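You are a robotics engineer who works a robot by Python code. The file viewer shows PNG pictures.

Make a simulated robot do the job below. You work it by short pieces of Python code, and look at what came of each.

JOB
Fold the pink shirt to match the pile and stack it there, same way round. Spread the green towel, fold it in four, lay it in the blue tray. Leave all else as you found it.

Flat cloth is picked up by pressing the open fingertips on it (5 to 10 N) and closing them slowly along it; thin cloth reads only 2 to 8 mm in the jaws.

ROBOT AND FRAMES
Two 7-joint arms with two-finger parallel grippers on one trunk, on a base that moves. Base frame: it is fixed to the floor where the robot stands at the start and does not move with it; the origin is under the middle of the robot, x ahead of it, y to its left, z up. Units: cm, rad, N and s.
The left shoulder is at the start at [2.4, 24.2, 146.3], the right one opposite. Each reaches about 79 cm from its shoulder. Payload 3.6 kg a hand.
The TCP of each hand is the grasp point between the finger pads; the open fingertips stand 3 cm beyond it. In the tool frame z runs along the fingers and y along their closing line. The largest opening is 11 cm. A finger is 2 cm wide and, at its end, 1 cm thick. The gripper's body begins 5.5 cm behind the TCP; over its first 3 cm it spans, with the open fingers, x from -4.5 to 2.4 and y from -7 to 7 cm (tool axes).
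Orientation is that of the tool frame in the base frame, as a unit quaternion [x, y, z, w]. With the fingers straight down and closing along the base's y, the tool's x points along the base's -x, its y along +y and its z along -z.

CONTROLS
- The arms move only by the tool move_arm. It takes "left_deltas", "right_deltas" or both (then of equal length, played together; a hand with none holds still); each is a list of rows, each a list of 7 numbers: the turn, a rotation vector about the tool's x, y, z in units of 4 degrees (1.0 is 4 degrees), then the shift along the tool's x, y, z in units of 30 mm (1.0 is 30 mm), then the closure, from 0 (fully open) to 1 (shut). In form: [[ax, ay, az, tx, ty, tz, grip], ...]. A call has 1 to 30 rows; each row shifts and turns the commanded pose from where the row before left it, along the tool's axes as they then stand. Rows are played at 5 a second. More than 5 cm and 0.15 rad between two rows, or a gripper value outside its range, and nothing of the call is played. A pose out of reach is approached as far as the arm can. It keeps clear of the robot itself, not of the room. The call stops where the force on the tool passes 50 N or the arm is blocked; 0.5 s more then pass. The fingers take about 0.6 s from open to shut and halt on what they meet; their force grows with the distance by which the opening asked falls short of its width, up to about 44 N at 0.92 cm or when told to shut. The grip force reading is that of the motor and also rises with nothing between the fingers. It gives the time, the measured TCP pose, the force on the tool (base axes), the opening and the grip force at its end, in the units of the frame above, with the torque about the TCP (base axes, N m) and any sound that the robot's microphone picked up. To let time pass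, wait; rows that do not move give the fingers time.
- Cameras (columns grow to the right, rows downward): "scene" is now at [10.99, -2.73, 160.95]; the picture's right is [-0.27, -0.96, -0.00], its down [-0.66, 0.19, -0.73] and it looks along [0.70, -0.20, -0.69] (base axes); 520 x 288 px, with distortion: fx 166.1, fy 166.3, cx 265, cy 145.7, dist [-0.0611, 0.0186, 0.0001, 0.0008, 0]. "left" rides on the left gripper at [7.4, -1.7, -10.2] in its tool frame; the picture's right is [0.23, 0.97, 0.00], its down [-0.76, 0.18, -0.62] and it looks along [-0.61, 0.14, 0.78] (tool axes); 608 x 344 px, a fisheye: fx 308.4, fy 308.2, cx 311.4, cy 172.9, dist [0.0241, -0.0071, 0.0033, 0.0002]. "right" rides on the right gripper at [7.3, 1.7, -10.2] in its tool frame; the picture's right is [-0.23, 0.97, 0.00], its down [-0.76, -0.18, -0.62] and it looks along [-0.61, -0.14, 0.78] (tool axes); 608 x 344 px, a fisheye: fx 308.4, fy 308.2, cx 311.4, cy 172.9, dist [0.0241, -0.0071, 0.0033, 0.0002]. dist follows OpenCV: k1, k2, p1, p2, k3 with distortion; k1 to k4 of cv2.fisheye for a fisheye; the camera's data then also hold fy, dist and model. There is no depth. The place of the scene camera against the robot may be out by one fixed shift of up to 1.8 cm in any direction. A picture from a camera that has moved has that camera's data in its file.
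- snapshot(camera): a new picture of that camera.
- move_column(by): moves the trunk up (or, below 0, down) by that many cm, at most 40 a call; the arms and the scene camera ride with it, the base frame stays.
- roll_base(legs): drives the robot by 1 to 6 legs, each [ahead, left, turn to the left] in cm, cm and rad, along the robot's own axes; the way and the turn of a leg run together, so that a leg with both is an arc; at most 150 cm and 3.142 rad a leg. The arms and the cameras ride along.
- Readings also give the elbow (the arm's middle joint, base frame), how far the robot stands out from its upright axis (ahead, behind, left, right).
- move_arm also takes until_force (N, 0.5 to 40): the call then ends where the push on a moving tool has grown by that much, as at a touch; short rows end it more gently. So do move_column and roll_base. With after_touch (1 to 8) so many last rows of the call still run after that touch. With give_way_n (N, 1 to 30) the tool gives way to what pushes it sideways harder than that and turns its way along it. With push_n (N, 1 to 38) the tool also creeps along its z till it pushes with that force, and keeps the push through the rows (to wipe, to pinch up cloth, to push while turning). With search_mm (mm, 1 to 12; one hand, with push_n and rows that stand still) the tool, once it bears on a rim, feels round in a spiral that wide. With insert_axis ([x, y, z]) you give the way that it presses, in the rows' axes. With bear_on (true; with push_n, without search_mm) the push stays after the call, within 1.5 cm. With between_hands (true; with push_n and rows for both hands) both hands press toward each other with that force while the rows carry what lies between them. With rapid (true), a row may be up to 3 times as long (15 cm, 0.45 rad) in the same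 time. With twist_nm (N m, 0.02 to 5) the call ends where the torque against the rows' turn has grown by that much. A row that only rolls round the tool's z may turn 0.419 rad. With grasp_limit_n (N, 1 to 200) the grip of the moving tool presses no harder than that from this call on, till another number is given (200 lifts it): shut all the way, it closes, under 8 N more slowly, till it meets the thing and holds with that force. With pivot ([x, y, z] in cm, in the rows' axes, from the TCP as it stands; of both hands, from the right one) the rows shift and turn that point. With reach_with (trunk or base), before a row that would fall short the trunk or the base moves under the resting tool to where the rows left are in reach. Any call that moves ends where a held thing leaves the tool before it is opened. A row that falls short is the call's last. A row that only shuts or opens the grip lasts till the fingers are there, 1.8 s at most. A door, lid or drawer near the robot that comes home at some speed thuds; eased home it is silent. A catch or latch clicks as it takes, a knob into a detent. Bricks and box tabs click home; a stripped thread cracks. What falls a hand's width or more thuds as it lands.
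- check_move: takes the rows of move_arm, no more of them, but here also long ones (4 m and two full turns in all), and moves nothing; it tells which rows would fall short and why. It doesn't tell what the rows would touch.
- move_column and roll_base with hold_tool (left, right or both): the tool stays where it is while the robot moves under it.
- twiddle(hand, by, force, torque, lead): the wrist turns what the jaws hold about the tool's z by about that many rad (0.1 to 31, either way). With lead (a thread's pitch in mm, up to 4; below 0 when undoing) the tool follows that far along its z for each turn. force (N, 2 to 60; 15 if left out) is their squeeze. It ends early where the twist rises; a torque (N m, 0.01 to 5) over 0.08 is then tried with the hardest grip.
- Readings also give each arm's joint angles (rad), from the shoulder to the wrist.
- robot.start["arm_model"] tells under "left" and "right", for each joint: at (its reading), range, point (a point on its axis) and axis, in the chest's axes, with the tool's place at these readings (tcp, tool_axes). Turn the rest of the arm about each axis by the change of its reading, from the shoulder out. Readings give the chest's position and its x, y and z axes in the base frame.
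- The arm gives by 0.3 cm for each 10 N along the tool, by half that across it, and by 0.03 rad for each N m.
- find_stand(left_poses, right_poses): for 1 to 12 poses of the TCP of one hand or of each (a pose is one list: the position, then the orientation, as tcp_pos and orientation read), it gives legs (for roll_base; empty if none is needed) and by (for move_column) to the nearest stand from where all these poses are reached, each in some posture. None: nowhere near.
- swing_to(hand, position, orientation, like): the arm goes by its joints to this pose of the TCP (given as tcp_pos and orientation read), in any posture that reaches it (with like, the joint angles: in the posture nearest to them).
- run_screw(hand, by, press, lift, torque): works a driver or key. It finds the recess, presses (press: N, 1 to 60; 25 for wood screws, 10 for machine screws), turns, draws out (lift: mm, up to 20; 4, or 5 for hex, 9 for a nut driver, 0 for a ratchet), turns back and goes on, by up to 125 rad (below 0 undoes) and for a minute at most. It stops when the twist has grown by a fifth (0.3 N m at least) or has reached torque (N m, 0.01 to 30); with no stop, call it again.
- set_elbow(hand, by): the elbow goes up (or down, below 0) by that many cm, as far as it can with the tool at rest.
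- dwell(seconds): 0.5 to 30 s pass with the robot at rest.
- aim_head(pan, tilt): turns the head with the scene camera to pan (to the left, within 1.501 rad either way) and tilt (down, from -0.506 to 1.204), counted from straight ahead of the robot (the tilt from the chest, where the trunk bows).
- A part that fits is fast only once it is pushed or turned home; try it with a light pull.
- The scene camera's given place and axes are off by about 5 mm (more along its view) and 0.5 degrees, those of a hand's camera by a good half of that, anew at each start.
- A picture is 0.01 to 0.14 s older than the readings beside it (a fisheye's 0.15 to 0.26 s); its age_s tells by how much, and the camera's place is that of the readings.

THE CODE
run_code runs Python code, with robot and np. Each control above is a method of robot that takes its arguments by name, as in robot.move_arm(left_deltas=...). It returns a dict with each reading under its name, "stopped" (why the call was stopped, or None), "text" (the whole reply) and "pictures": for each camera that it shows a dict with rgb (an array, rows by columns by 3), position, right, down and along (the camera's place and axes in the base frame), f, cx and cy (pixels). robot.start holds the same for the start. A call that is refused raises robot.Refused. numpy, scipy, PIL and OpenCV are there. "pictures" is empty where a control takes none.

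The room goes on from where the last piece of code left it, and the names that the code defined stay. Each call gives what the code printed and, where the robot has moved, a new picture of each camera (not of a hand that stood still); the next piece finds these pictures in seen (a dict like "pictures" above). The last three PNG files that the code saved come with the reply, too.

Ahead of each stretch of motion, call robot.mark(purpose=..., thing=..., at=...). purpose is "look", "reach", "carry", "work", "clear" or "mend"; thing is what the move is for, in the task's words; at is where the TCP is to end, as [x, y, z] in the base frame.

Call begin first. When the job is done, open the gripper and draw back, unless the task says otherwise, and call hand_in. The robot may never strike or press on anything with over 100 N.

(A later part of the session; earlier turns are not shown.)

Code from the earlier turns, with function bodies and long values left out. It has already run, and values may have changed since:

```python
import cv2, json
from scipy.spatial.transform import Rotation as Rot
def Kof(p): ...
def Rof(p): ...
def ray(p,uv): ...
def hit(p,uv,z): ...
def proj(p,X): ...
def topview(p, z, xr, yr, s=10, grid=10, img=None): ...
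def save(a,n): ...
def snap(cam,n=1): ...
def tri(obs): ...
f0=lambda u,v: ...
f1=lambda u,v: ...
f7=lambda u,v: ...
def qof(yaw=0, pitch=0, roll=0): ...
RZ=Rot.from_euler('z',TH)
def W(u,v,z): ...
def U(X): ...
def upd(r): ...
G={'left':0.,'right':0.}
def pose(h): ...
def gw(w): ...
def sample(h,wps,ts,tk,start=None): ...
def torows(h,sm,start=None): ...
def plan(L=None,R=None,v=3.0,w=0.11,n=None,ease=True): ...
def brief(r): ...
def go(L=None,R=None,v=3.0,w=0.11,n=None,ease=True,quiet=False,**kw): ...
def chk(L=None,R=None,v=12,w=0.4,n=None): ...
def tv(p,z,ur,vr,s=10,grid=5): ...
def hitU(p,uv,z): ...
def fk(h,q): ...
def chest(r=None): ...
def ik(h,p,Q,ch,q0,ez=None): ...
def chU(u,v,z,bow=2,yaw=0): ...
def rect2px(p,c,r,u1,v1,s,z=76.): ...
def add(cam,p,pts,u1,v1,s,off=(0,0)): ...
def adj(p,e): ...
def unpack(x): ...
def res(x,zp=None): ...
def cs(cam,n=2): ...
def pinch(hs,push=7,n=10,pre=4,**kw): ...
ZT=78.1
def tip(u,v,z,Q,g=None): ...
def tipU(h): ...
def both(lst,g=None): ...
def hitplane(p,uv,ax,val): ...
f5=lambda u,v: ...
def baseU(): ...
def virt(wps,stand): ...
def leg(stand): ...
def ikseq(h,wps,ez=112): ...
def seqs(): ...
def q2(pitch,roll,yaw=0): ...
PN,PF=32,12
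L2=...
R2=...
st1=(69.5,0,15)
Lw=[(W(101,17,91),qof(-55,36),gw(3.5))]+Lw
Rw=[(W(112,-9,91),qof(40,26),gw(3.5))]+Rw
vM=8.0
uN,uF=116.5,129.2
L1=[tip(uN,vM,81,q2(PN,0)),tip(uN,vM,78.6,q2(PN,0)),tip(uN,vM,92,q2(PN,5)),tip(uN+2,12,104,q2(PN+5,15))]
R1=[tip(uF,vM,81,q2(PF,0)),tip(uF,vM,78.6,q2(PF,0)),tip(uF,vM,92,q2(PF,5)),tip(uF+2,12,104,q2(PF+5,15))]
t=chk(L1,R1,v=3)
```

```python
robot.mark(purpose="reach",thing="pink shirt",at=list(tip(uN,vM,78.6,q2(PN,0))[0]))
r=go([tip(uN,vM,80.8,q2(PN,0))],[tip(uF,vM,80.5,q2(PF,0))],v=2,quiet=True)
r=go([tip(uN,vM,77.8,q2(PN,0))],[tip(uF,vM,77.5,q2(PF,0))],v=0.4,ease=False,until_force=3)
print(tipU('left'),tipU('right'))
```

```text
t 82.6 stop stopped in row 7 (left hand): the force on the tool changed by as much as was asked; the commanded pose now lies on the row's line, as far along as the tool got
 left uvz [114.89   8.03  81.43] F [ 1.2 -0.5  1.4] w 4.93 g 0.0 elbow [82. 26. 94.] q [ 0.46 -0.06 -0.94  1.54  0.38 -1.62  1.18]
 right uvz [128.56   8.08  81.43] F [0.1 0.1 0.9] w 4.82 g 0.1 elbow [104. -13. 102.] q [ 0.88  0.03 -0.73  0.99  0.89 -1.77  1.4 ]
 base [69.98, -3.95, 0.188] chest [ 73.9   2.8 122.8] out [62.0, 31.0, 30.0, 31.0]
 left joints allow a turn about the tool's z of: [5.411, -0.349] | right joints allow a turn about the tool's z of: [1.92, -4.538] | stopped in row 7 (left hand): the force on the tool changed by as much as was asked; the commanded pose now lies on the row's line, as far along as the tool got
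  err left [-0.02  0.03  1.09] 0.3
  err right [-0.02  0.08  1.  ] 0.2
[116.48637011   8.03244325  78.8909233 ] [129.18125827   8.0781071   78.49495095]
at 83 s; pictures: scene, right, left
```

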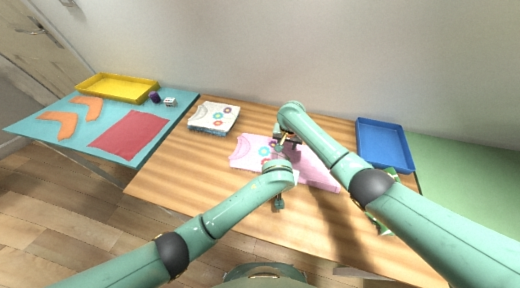

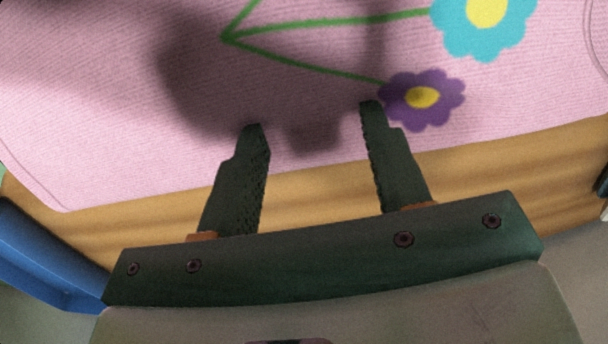

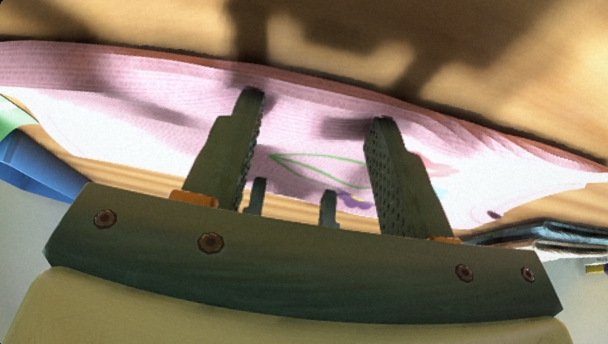

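```python
def pinch(hs,push=7,n=6,pre=3,**kw):
    d={}
    for h in hs:
        g0=G[h];d[h+'_deltas']=[[0,0,0,0,0,0,g0]]*pre+[[0,0,0,0,0,0.002,float(g0+(1-g0)*(i+1)/n)] for i in range(n)]+[[0,0,0,0,0,0,1.]];G[h]=1.
    r=upd(robot.move_arm(push_n=push,**d,**kw));brief(r);return r
robot.mark(purpose="work",thing="pink shirt",at=list(pose('left')[0]))
r=pinch(['left','right'],n=8)
print(tipU('left'),tipU('right'))
```

```text
t 91.9 stop None
 left uvz [115.15   7.95  81.29] F [ 0.9 -0.3  8.8] w 0.83 g 6.8 elbow [83. 26. 94.] q [ 0.47 -0.06 -0.94  1.52  0.37 -1.61  1.18]
 right uvz [128.64   8.13  81.27] F [-1.1  1.   6.7] w 0.83 g 8.1 elbow [104. -12. 102.] q [ 0.88  0.02 -0.73  0.98  0.88 -1.75  1.39]
 base [69.98, -3.95, 0.188] chest [ 73.9   2.8 122.8] out [62.0, 31.0, 30.0, 31.0]
 left joints allow a turn about the tool's z of: [5.411, -0.349] | right joints allow a turn about the tool's z of: [1.92, -4.538]
[116.75957392   7.96129564  78.7609981 ] [129.26861936   8.13687186  78.33745743]
at 92 s; pictures: scene, right, left
```

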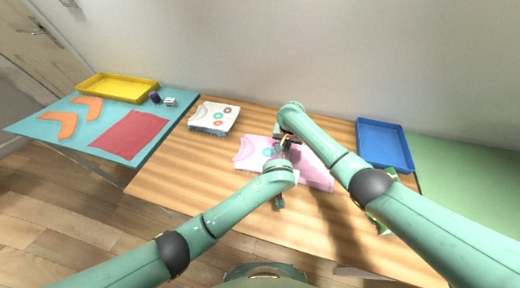

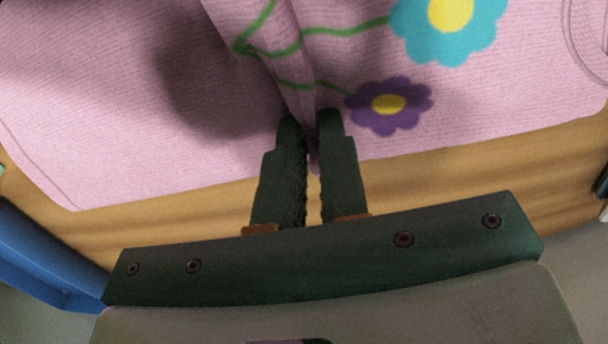

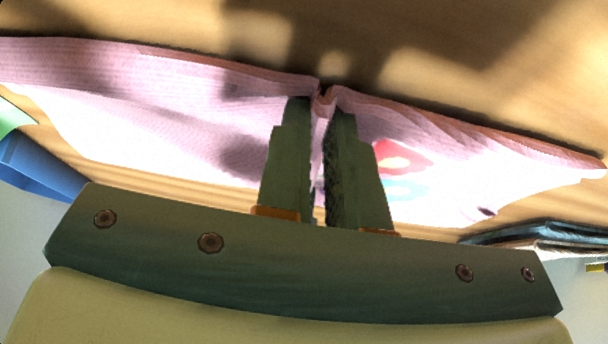

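```python
uN,uF=116.7,129.3
L1=[tip(uN,vM,83,q2(PN,0)),tip(uN,vM+.5,92,q2(PN,4)),tip(uN+2,12,104.3,q2(PN+5,15))]
R1=[tip(uF,vM,82.6,q2(PF,0)),tip(uF,vM+.5,91.6,q2(PF,4)),tip(uF+2,12,103.9,q2(PF+5,15))]
t=chk(L1,R1,v=3)
if 'every row' in t:
    robot.mark(purpose="work",thing="pink shirt",at=list(L1[-1][0]))
    r=go(L1,R1,v=1.7)
    pH={k:cs(k,3) for k in ('scene','left','right')}
    save(cv2.resize(pH['scene']['rgb'][40:220,170:370],None,fx=5,fy=5,interpolation=cv2.INTER_CUBIC),'a.png')
```

```text
every row is in reach
t 96.0 stop None
 left uvz [117.17  11.5  106.13] F [ 0.6 -0.7 -0.8] w 0.79 g 5.1 elbow [ 91.  21. 100.] q [ 0.75 -0.29 -0.75  1.84  0.86 -2.71  1.43]
 right uvz [130.53  11.18 106.27] F [ 0.1  0.4 -0.5] w 0.79 g 6.8 elbow [108. -10. 107.] q [ 1.09 -0.05 -0.41  1.37  1.28 -2.41  1.75]
 base [69.98, -3.95, 0.188] chest [ 74.    2.9 122.7] out [63.0, 31.0, 31.0, 30.0]
 left joints allow a turn about the tool's z of: [3.491, 0.0] | right joints allow a turn about the tool's z of: [1.222, -4.712]
  err left [ 0.28  0.12 -0.48] 0.6
  err right [ 0.11 -0.08 -0.4 ] 0.4
at 97 s; pictures: scene, right, left, a.png
```

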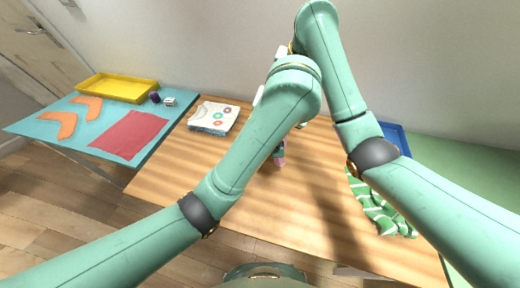

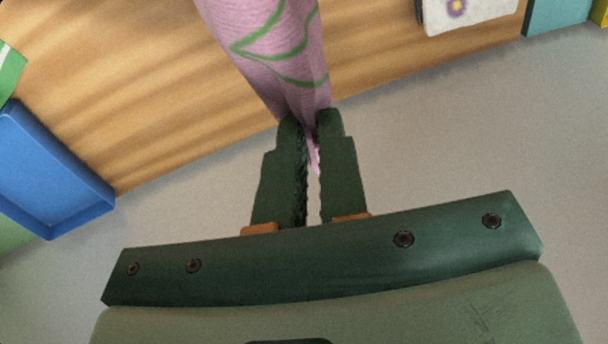

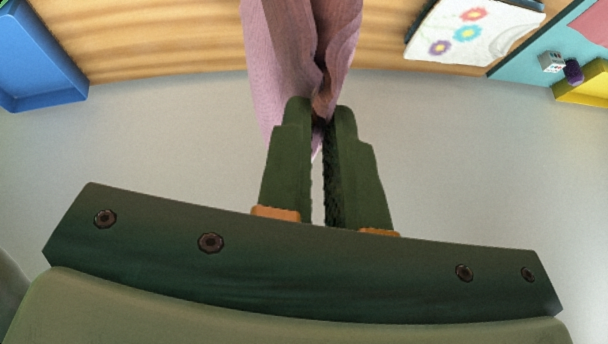

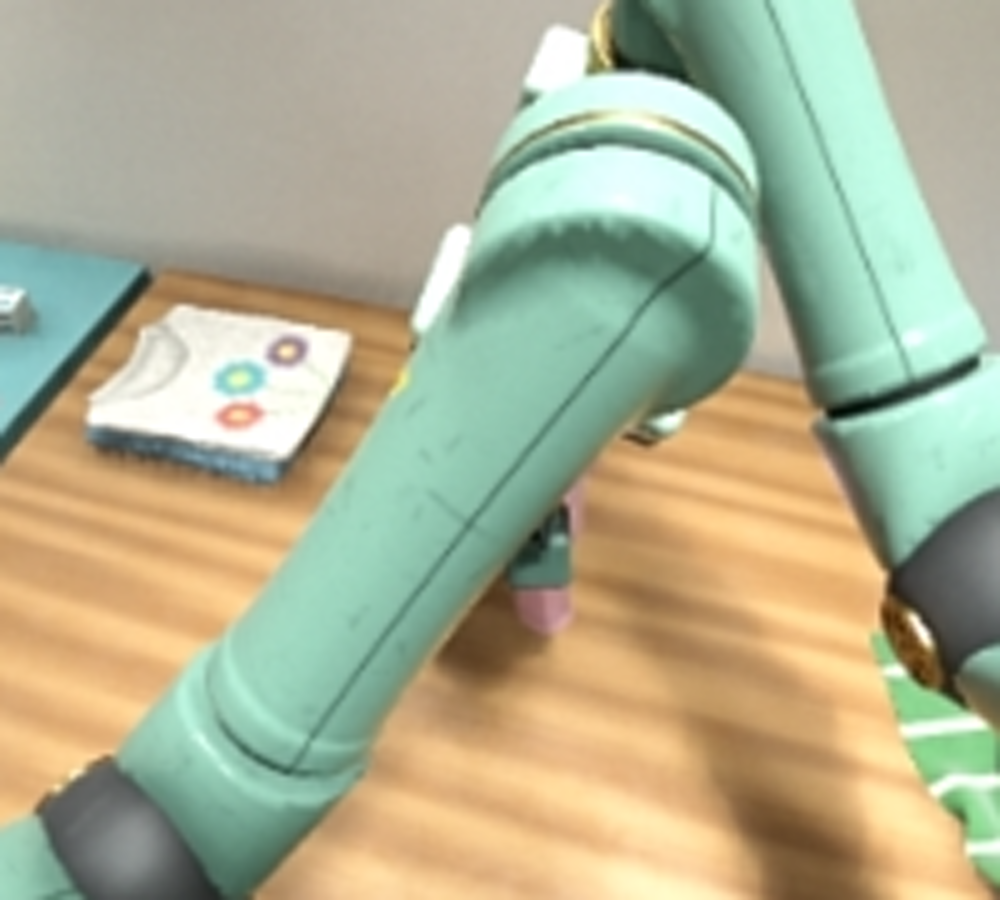

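```python
def lay(lst,du=0): return [tip(129.8+du,v,z+.3,q2(PN+dp,ro)) for v,z,dp,ro in lst],[tip(142.4+du,v,z,q2(PF+dp+2,ro)) for v,z,dp,ro in lst]
L2,R2=lay([(55,104,8,38),(45,93,8,42),(36,83.5,5,42)])
for st in [(79,20,20),(79,21,15),(79,18,22),(78,20,18),(77,20,22),(79,22,18)]:
    print(st,end=' ')
    chk(virt(L2,st),virt(R2,st),v=3,w=.15)
```

```text
(79, 20, 20) every row is in reach
(79, 21, 15) right hand would fall short: row 6, 7, 8, 9 (row 6: joint 2 at its end (1 is at the shoulder); short by 1.8 cm and 0.052 rad; another posture of the arm reaches the last pose; with reach_with the robot looks for a place from which the rows are in reach)
(79, 18, 22) right hand would fall short: row 6 (row 6: the arm is stretched; short by 0.9 cm and 0.035 rad; another posture of the arm reaches the last pose; with reach_with the robot looks for a place from which the rows are in reach)
(78, 20, 18) right hand would fall short: row 5, 6, 7, 8 (row 5: joint 2 at its end (1 is at the shoulder); short by 1.0 cm and 0.017 rad; another posture of the arm reaches the last pose; with reach_with the robot looks for a place from which the rows are in reach)
(77, 20, 22) every row is in reach
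(79, 22, 18) every row is in reach
at 97 s; pictures: scene
```

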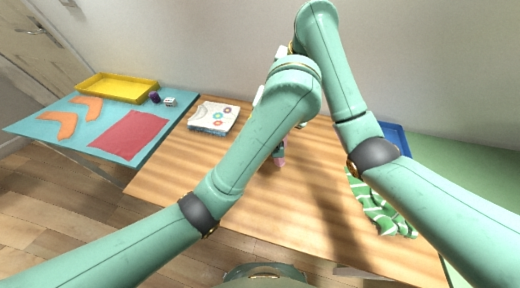

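```python
def leg(stand):
    b=baseU();dt=stand[2]-b[2];d=Rot.from_euler('z',-b[2]-dt/2,degrees=True).apply([stand[0]-b[0],stand[1]-b[1],0]);return [float(d[0]),float(d[1]),float(np.radians(dt))]
st2=(78,21.5,21)
t=chk(virt(L2,st2),virt(R2,st2),v=3,w=.15)
robot.mark(purpose="carry",thing="pink shirt",at=list(W(123,35,106)))
r=upd(robot.roll_base(legs=[leg(st2)]));brief(r);print(baseU())
pH={k:cs(k,3) for k in ('scene','left','right')}
a=tv(pH['left'],81.5,(120,150),(28,62),22,2);b=tv(pH['scene'],81.5,(120,150),(28,62),22,2)
save(np.hstack([a,b]),'a.png')
print(tipU('left'),tipU('right'))
```

```text
every row is in reach
t 100.5 stop None
 left uvz [123.56  36.   106.1 ] F [ 1.  -0.4 -0.8] w 0.79 g 5.1 elbow [ 97.  45. 101.] q [ 0.79 -0.25 -0.78  1.84  0.97 -2.75  1.52]
 right uvz [136.92  37.01 106.28] F [-0.2  0.5 -0.7] w 0.79 g 6.1 elbow [117.  14. 108.] q [ 1.09 -0.05 -0.41  1.36  1.28 -2.41  1.75]
 base [79.2, 14.7, 0.289] chest [ 81.5  22.9 122.8] out [63.0, 31.0, 31.0, 30.0]
(np.float64(77.72982916426048), np.float64(21.13773067514301), np.float64(21.25673419935354))
[125.28017383  36.78206855 103.77216727] [137.70250647  37.82886014 103.50264798]
at 102 s; pictures: scene, right, left, a.png
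```

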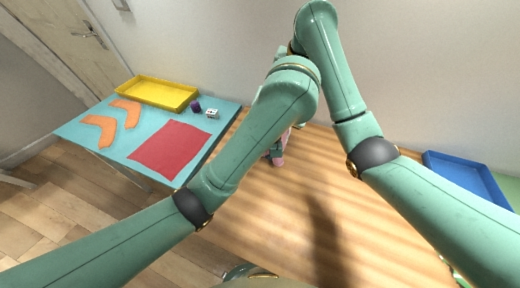

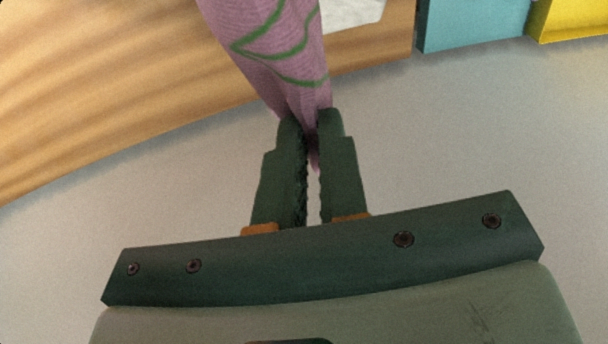

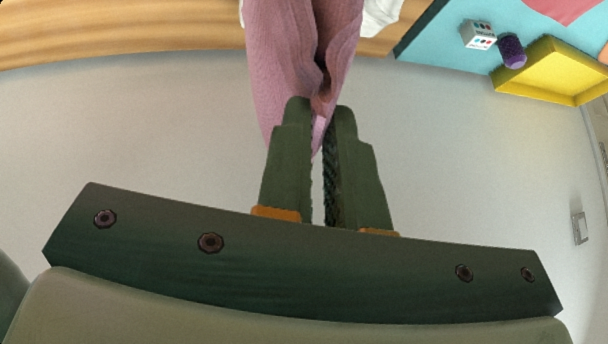

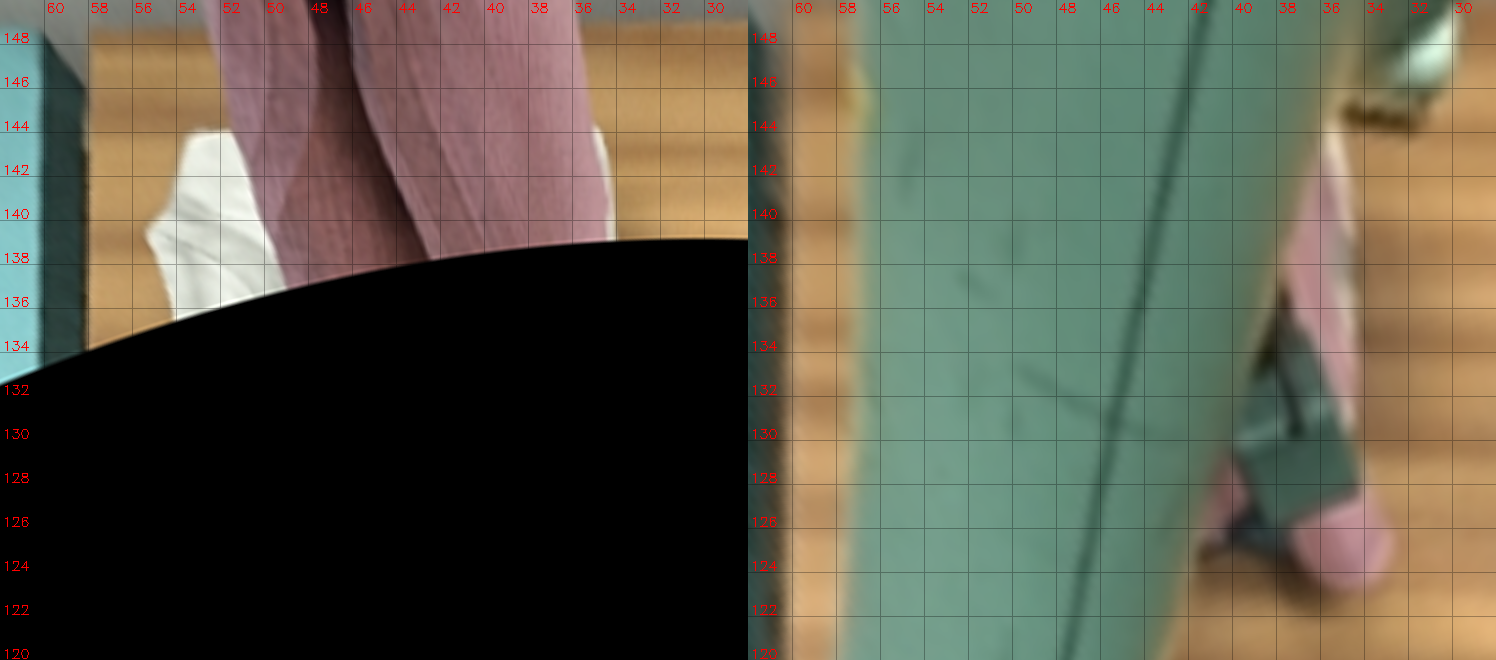

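```python
L2,R2=lay([(55,104,5,38),(45,93,5,42),(36,83.5,4,42)],-0.3)
t=chk(L2,R2,v=3,w=.15)
if 'every row' in t:
    robot.mark(purpose="carry",thing="pink shirt",at=list(L2[0][0]))
    r=go(L2[:1],R2[:1],v=1.7,w=.06)
    pH={k:cs(k,3) for k in ('scene','left','right')}
    save(cv2.resize(pH['scene']['rgb'][40:220,150:350],None,fx=5,fy=5,interpolation=cv2.INTER_CUBIC),'a.png')
    print(tipU('left'),tipU('right'))
```

```text
every row is in reach
t 105.3 stop None
 left uvz [127.68  53.53 106.2 ] F [ 0.7 -0.8 -1.1] w 0.54 g 43.3 elbow [ 96.  61. 106.] q [ 1.06  0.27 -0.94  1.8   0.92 -2.29  1.05]
 right uvz [141.08  53.22 106.21] F [-0.1  0.5 -0.2] w 0.77 g 5.6 elbow [116.  21. 116.] q [ 1.39 -0.28 -0.48  0.56  0.88 -1.28  1.32]
 base [79.2, 14.7, 0.289] chest [ 81.5  22.9 122.8] out [73.0, 31.0, 37.0, 31.0]
 left joints allow a turn about the tool's z of: [4.538, -2.793] | right joints allow a turn about the tool's z of: [1.745, -4.363]
  err left [-0.01  0.    0.01] 0.2
  err right [-0.04 -0.03 -0.03] 0.4
[129.4836753   55.00406666 104.30646348] [142.0635023   54.96124058 103.96803708]
at 106 s; pictures: scene, right, left, a.png
```

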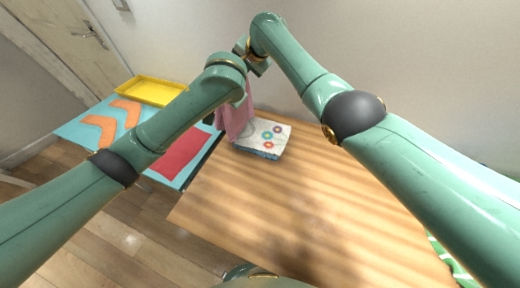

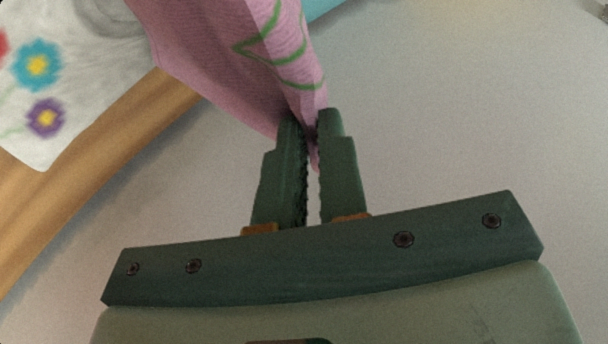

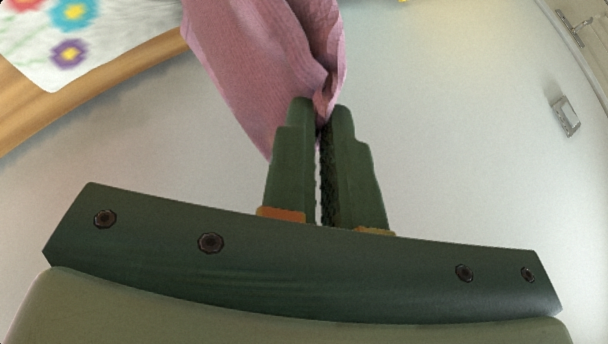

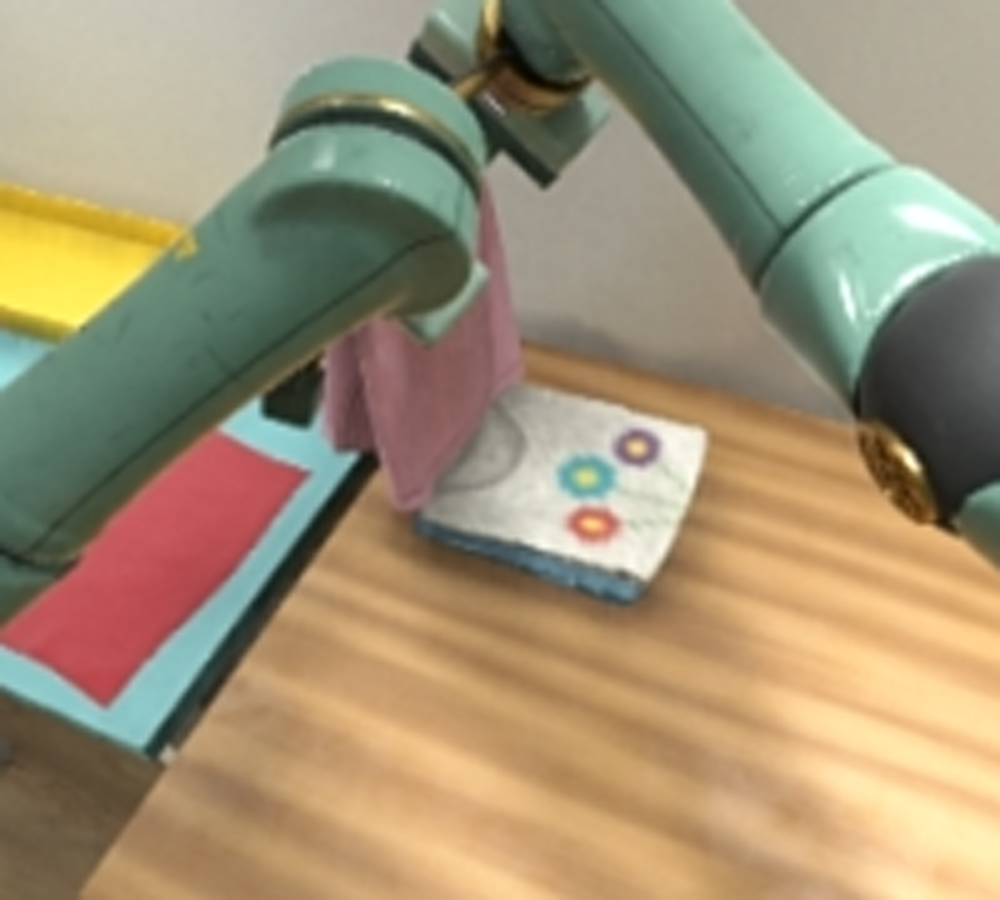

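```python
def triU(obs):
    X,e=tri(obs);return U(X).round(1),e
f5=lambda u,v:(150+(u+.5)/5-.5,40+(v+.5)/5-.5)
print(triU([(pH['scene'],f5(522,378)),(pH['right'],(157,65))]))
for z in (83,84.5): print(z,hitU(pH['scene'],[f5(410,510),f5(522,378),f5(470,440),f5(335,448)],z).round(1).tolist())
a=tv(pH['left'],81.5,(120,150),(28,62),15,2);b=tv(pH['scene'],81.5,(120,150),(28,62),15,2);c=tv(pH['right'],81.5,(120,150),(28,62),15,2)
save(np.hstack([a,b,c]),'a.png')
save(cv2.resize(pH['scene']['rgb'][85:165,200:300],None,fx=12,fy=12,interpolation=cv2.INTER_CUBIC),'b.png')
save(cv2.resize(np.clip(pH['left']['rgb'][0:200,160:380]*1.4,0,255).astype(np.uint8),None,fx=5,fy=5,interpolation=cv2.INTER_CUBIC),'c.png')
```

```text
(array([144.5,  52.5,  82.6]), [0.45, 0.45])
83 [[126.3, 54.7, 83.0], [143.7, 52.6, 83.0], [135.0, 53.6, 83.0], [129.9, 63.9, 83.0]]
84.5 [[125.3, 53.9, 84.5], [142.2, 51.8, 84.5], [133.7, 52.8, 84.5], [128.9, 62.8, 84.5]]
at 106 s; pictures: a.png, b.png, c.png
```

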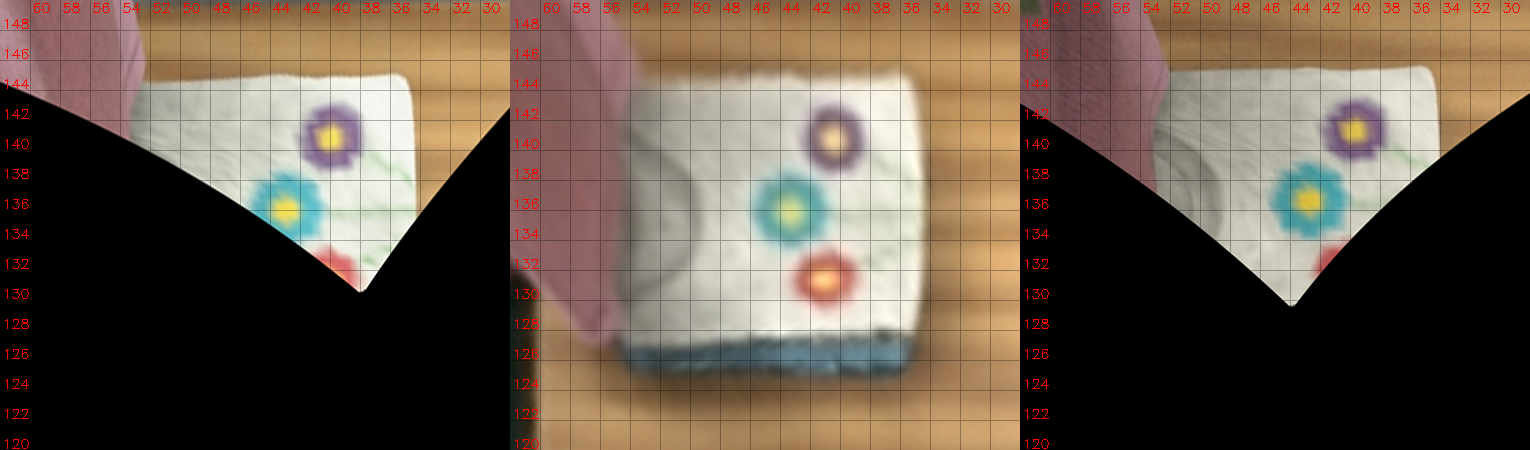

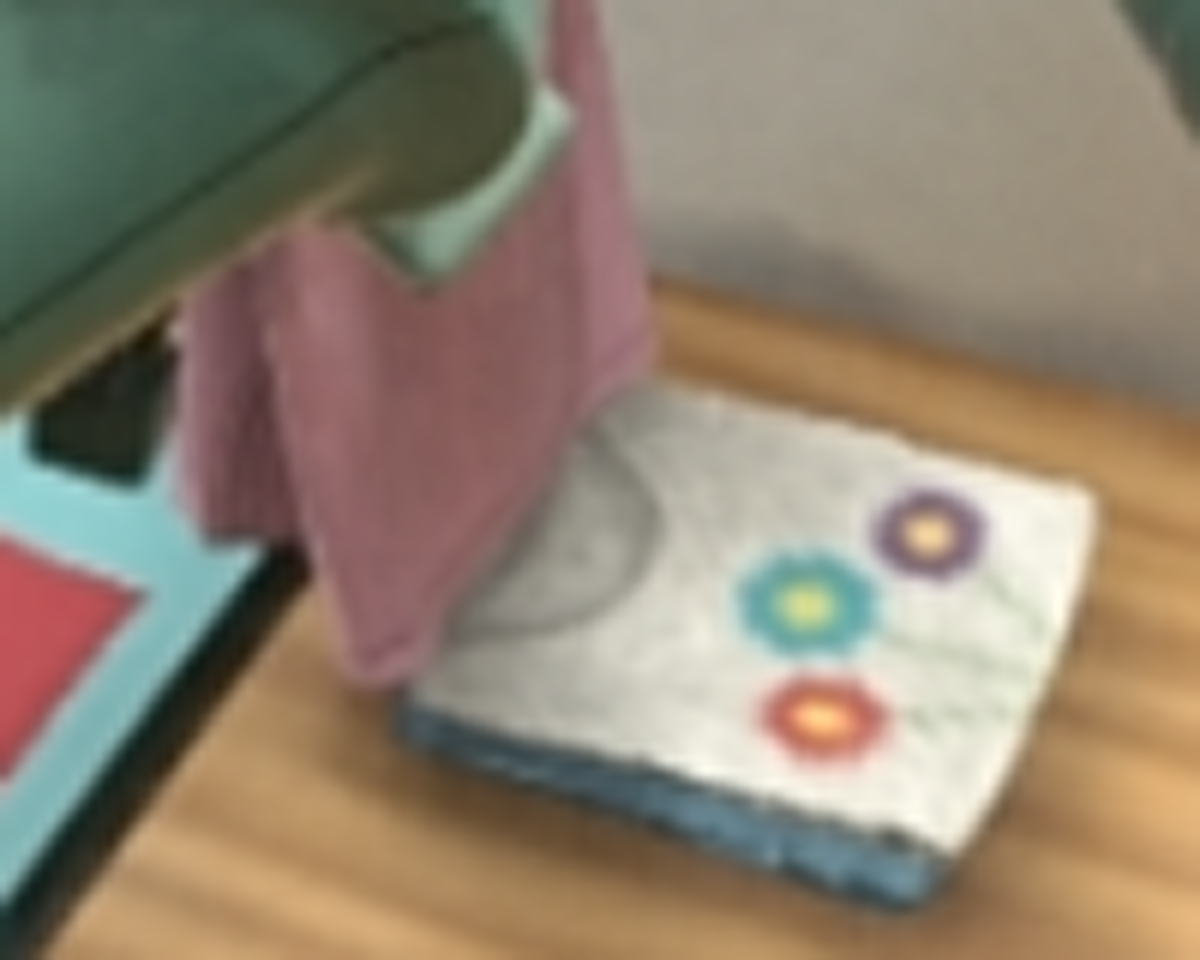

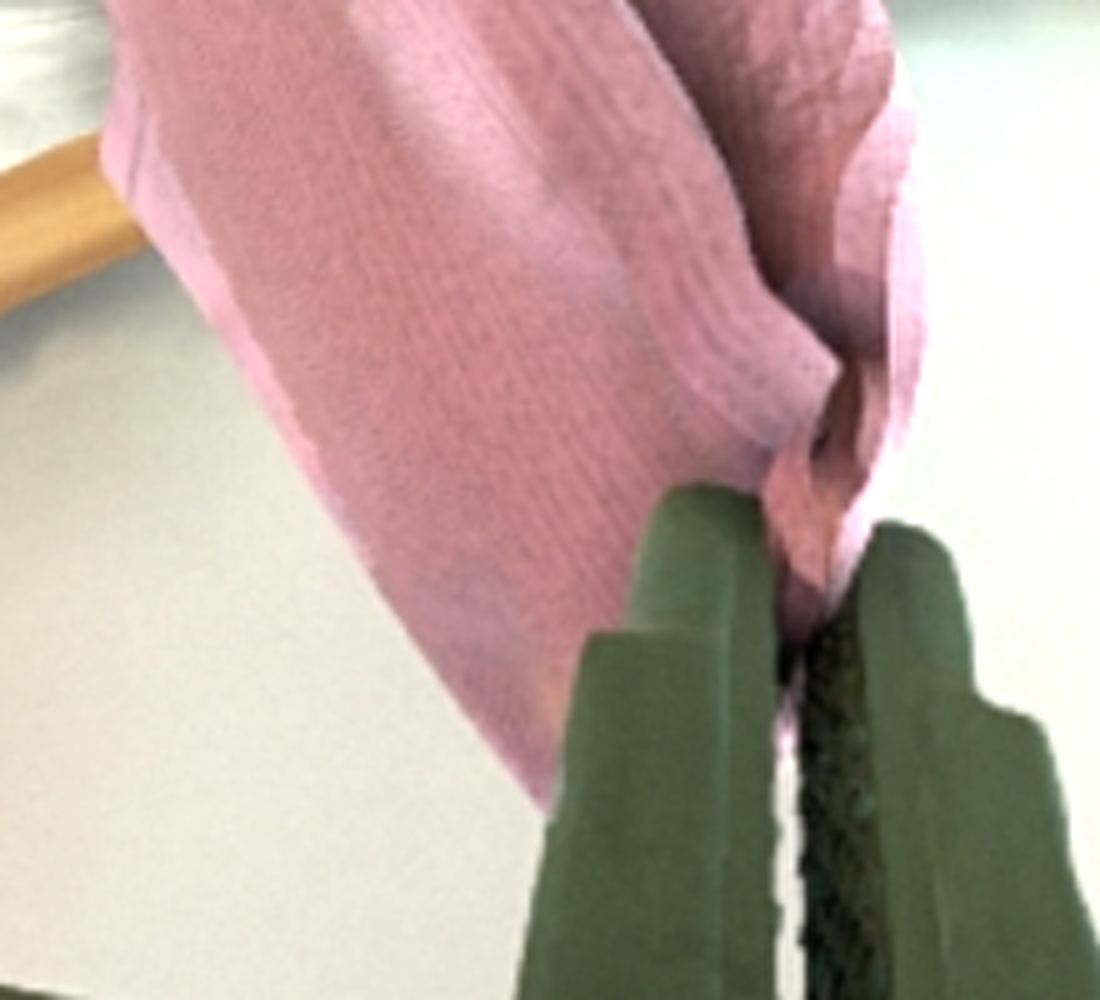

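```python
L2,R2=lay([(55.6,103.2,5,40),(52,101.0,5,42),(45,94.3,5,43),(38.5,87.3,4,44),(35.0,84.0,4,45)],0.15)
R2[0]=tip(142.4,56.6,103.1,q2(PF+7,42));R2[1]=tip(142.5,52.6,101.0,q2(PF+7,43))
t=chk(L2,R2,v=1.5,w=.15)
if 'every row' in t:
    robot.mark(purpose="carry",thing="pink shirt",at=list(L2[-1][0]))
    r=go(L2,R2,v=1.3,w=.06)
    pH={k:cs(k,3) for k in ('scene','left','right')}
    a=tv(pH['left'],82.8,(120,150),(28,62),15,2);b=tv(pH['scene'],82.8,(120,150),(28,62),15,2);c=tv(pH['right'],82.8,(120,150),(28,62),15,2)
    save(np.hstack([a,b,c]),'a.png')
    save(cv2.resize(pH['scene']['rgb'][85:185,200:330],None,fx=10,fy=10,interpolation=cv2.INTER_CUBIC),'b.png')
    print(tipU('left'),tipU('right'))
```

```text
every row is in reach
t 111.9 stop None
 left uvz [128.18  33.31  86.03] F [ 0.6 -0.3 -0.6] w 0.52 g 43.2 elbow [ 98.  44. 102.] q [ 0.9  -0.26 -1.44  1.04  0.44 -1.96  1.34]
 right uvz [141.56  33.05  85.91] F [0.  0.8 0. ] w 0.77 g 5.2 elbow [112.   4.  98.] q [ 0.7   0.19 -0.38  1.18  1.1  -1.12  0.96]
 base [79.2, 14.71, 0.289] chest [ 81.5  22.9 122.8] out [67.0, 31.0, 31.0, 36.0]
 left joints allow a turn about the tool's z of: [4.712, -1.047] | right joints allow a turn about the tool's z of: [2.094, -4.189]
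  err left [-0.    0.03  0.01] 0.3
  err right [-0.06  0.06 -0.11] 0.4
[129.95382274  35.0299646   84.32499066] [142.50113426  35.06640657  83.90259732]
at 115 s; pictures: scene, right, left, a.png, b.png
```

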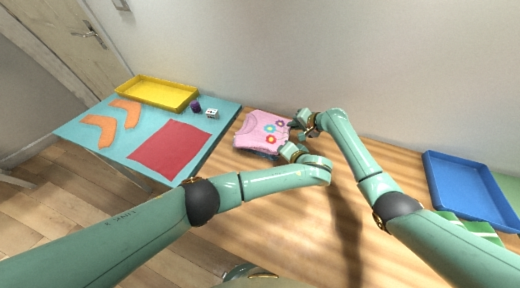

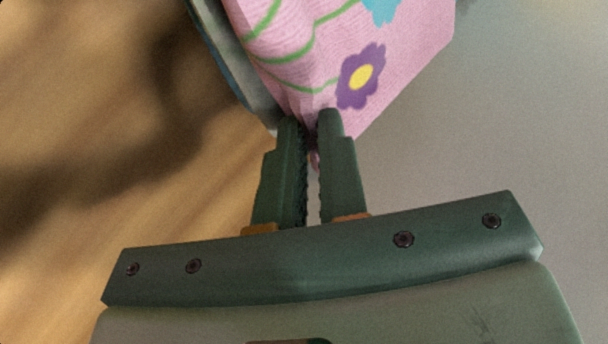

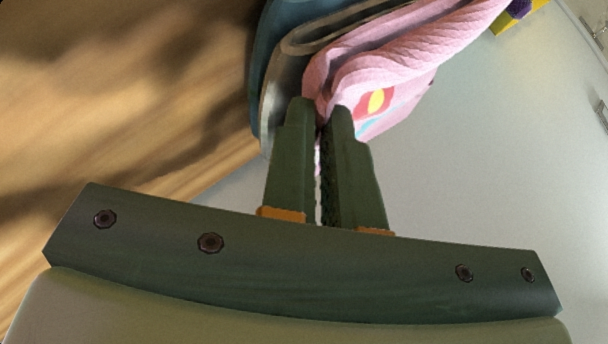

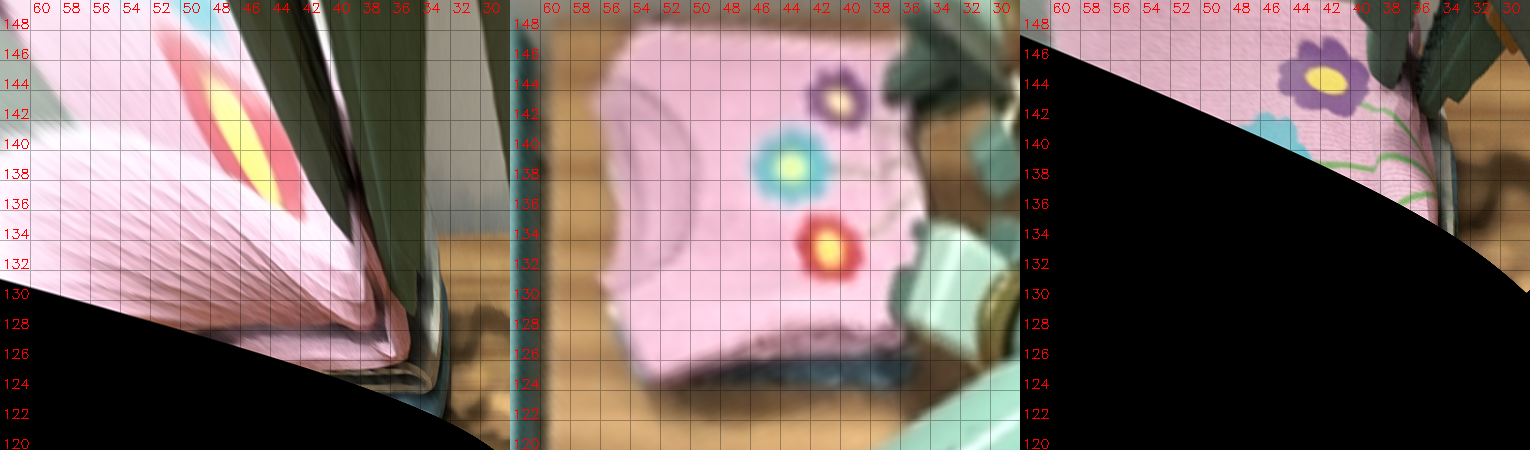

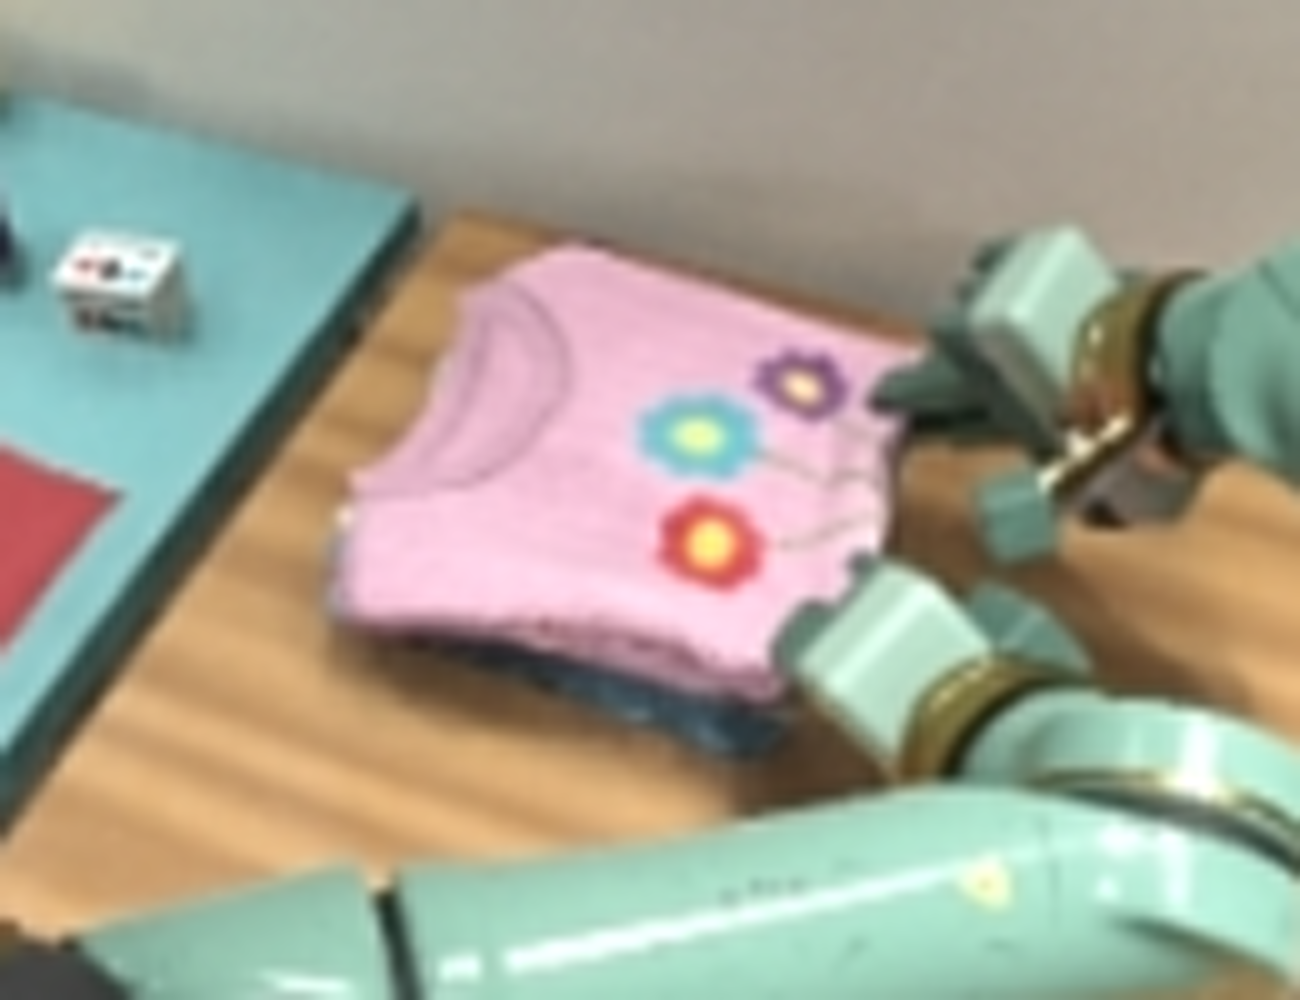

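```python
f10=lambda u,v:(200+(u+.5)/10-.5,85+(v+.5)/10-.5)
print('purple',triU([(pH['scene'],f10(801,387)),(pH['right'],(361,77))]))
print('red',triU([(pH['scene'],f10(711,545)),(pH['left'],(376,101))]))
print('far shoulder',triU([(pH['scene'],f10(575,243)),(pH['right'],(455,36))]),triU([(pH['scene'],f10(575,243)),(pH['left'],(434,82))]))
save(cv2.resize(np.clip(pH['left']['rgb'][0:180,235:555]*1.15,0,255).astype(np.uint8),None,fx=5,fy=5,interpolation=cv2.INTER_CUBIC),'a.png')
save(tv(pH['scene'],84,(120,150),(28,62),30,2),'b.png')
```

```text
purple (array([142.4,  39.7,  84.1]), [0.34, 0.34])
red (array([132.2,  40.2,  84.3]), [0.11, 0.11])
far shoulder (array([145.8,  51.7,  85.6]), [0.3, 0.3]) (array([143. ,  52.8,  85.2]), [2.44, 2.44])
at 115 s; pictures: a.png, b.png
```

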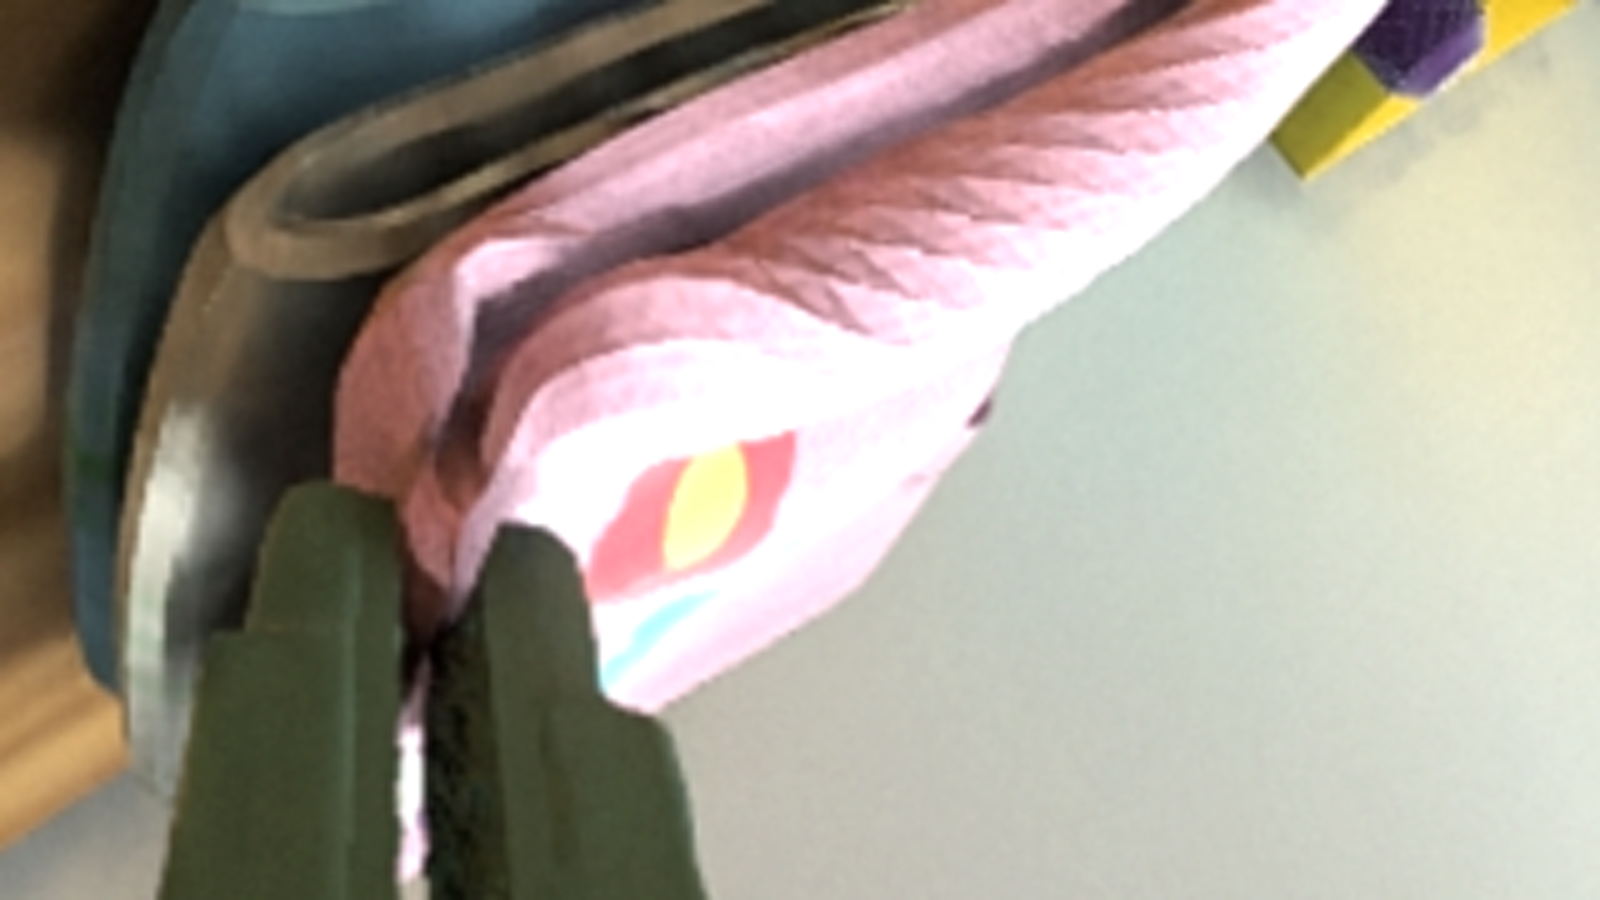

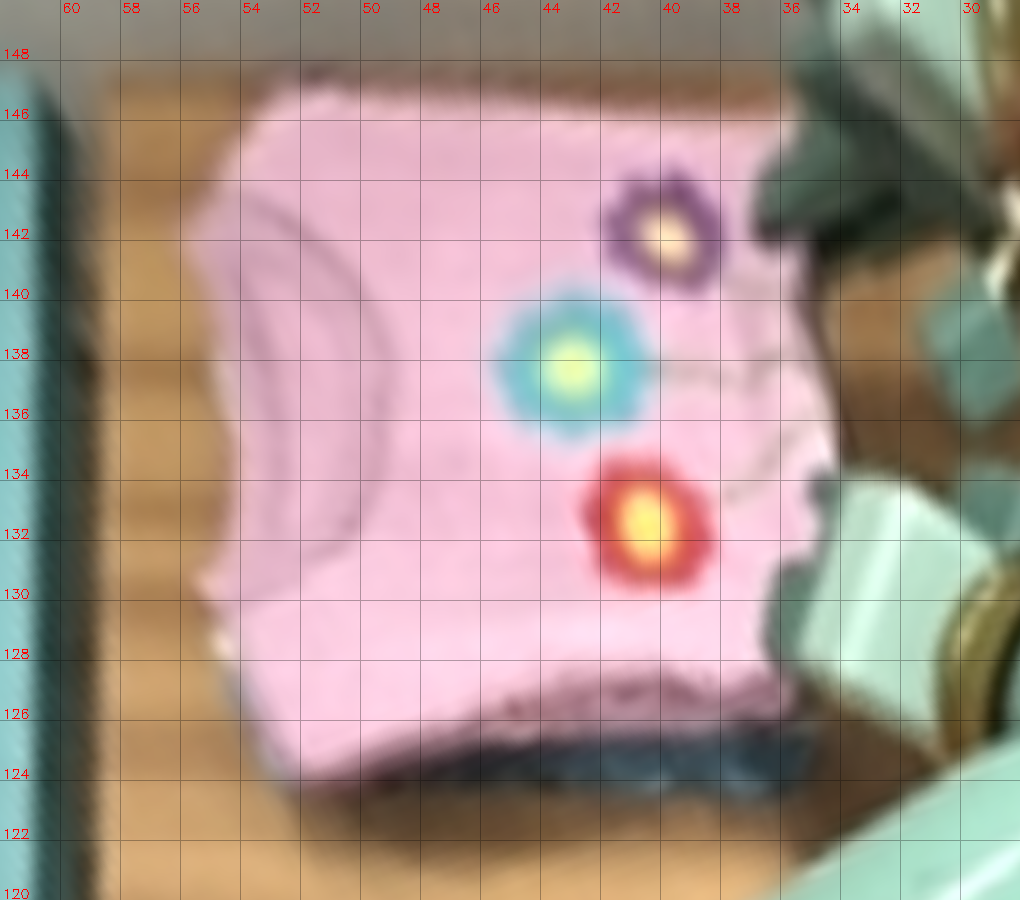

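```python
Lc=[tip(129.6,31.5,85.0,q2(PN+4,45),gw(2.2)),tip(124,29,90,q2(PN-4,35)),tip(117,34,95,q2(8,15))]
Rc=[tip(142.3,31.5,84.8,q2(PF+6,45),gw(2.2)),tip(139,24,90,q2(PF+6,38)),tip(132,17,95,q2(PF,25))]
t=chk(Lc,Rc,v=2,w=.15)
if 'every row' in t:
    robot.mark(purpose="clear",thing="pink shirt",at=list(Lc[-1][0]))
    r=upd(robot.move_arm(left_deltas=[[0]*6+[gw(2.2)]],right_deltas=[[0]*6+[gw(2.2)]]));G['left']=G['right']=gw(2.2)
    r=go(Lc,Rc,v=1.8,w=.09)
    pI={k:cs(k,3) for k in ('scene','left','right')}
    a=tv(pI['left'],83.5,(120,150),(28,62),22,2);b=tv(pI['scene'],83.5,(120,150),(28,62),22,2)
    save(np.hstack([a,b]),'a.png')
    save(cv2.resize(pI['left']['rgb'][::-1,::-1],None,fx=2.5,fy=2.5,interpolation=cv2.INTER_CUBIC),'b.png')
```

```text
every row is in reach
t 128.6 stop None
 left uvz [116.63  33.18  97.94] F [ 0.  -0.4 -0.5] w 2.23 g 0.1 elbow [103.  55. 115.] q [ 1.43  0.03 -1.53  1.71  1.98 -2.35  2.12]
 right uvz [131.48  15.73  97.6 ] F [ 0.1  0.1 -0.3] w 2.18 g 0.0 elbow [112. -14. 103.] q [ 0.58  0.77 -0.39  2.02  1.62 -1.88  1.68]
 base [79.2, 14.7, 0.289] chest [ 81.5  22.9 122.8] out [51.0, 31.0, 30.0, 53.0]
 left joints allow a turn about the tool's z of: [5.236, -1.047] | right joints allow a turn about the tool's z of: [1.222, -4.712]
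  err left [ 0.05 -0.05  0.07] 0.1
  err right [ 0.11 -0.03 -0.06] 0.4
at 129 s; pictures: scene, right, left, a.png, b.png
```

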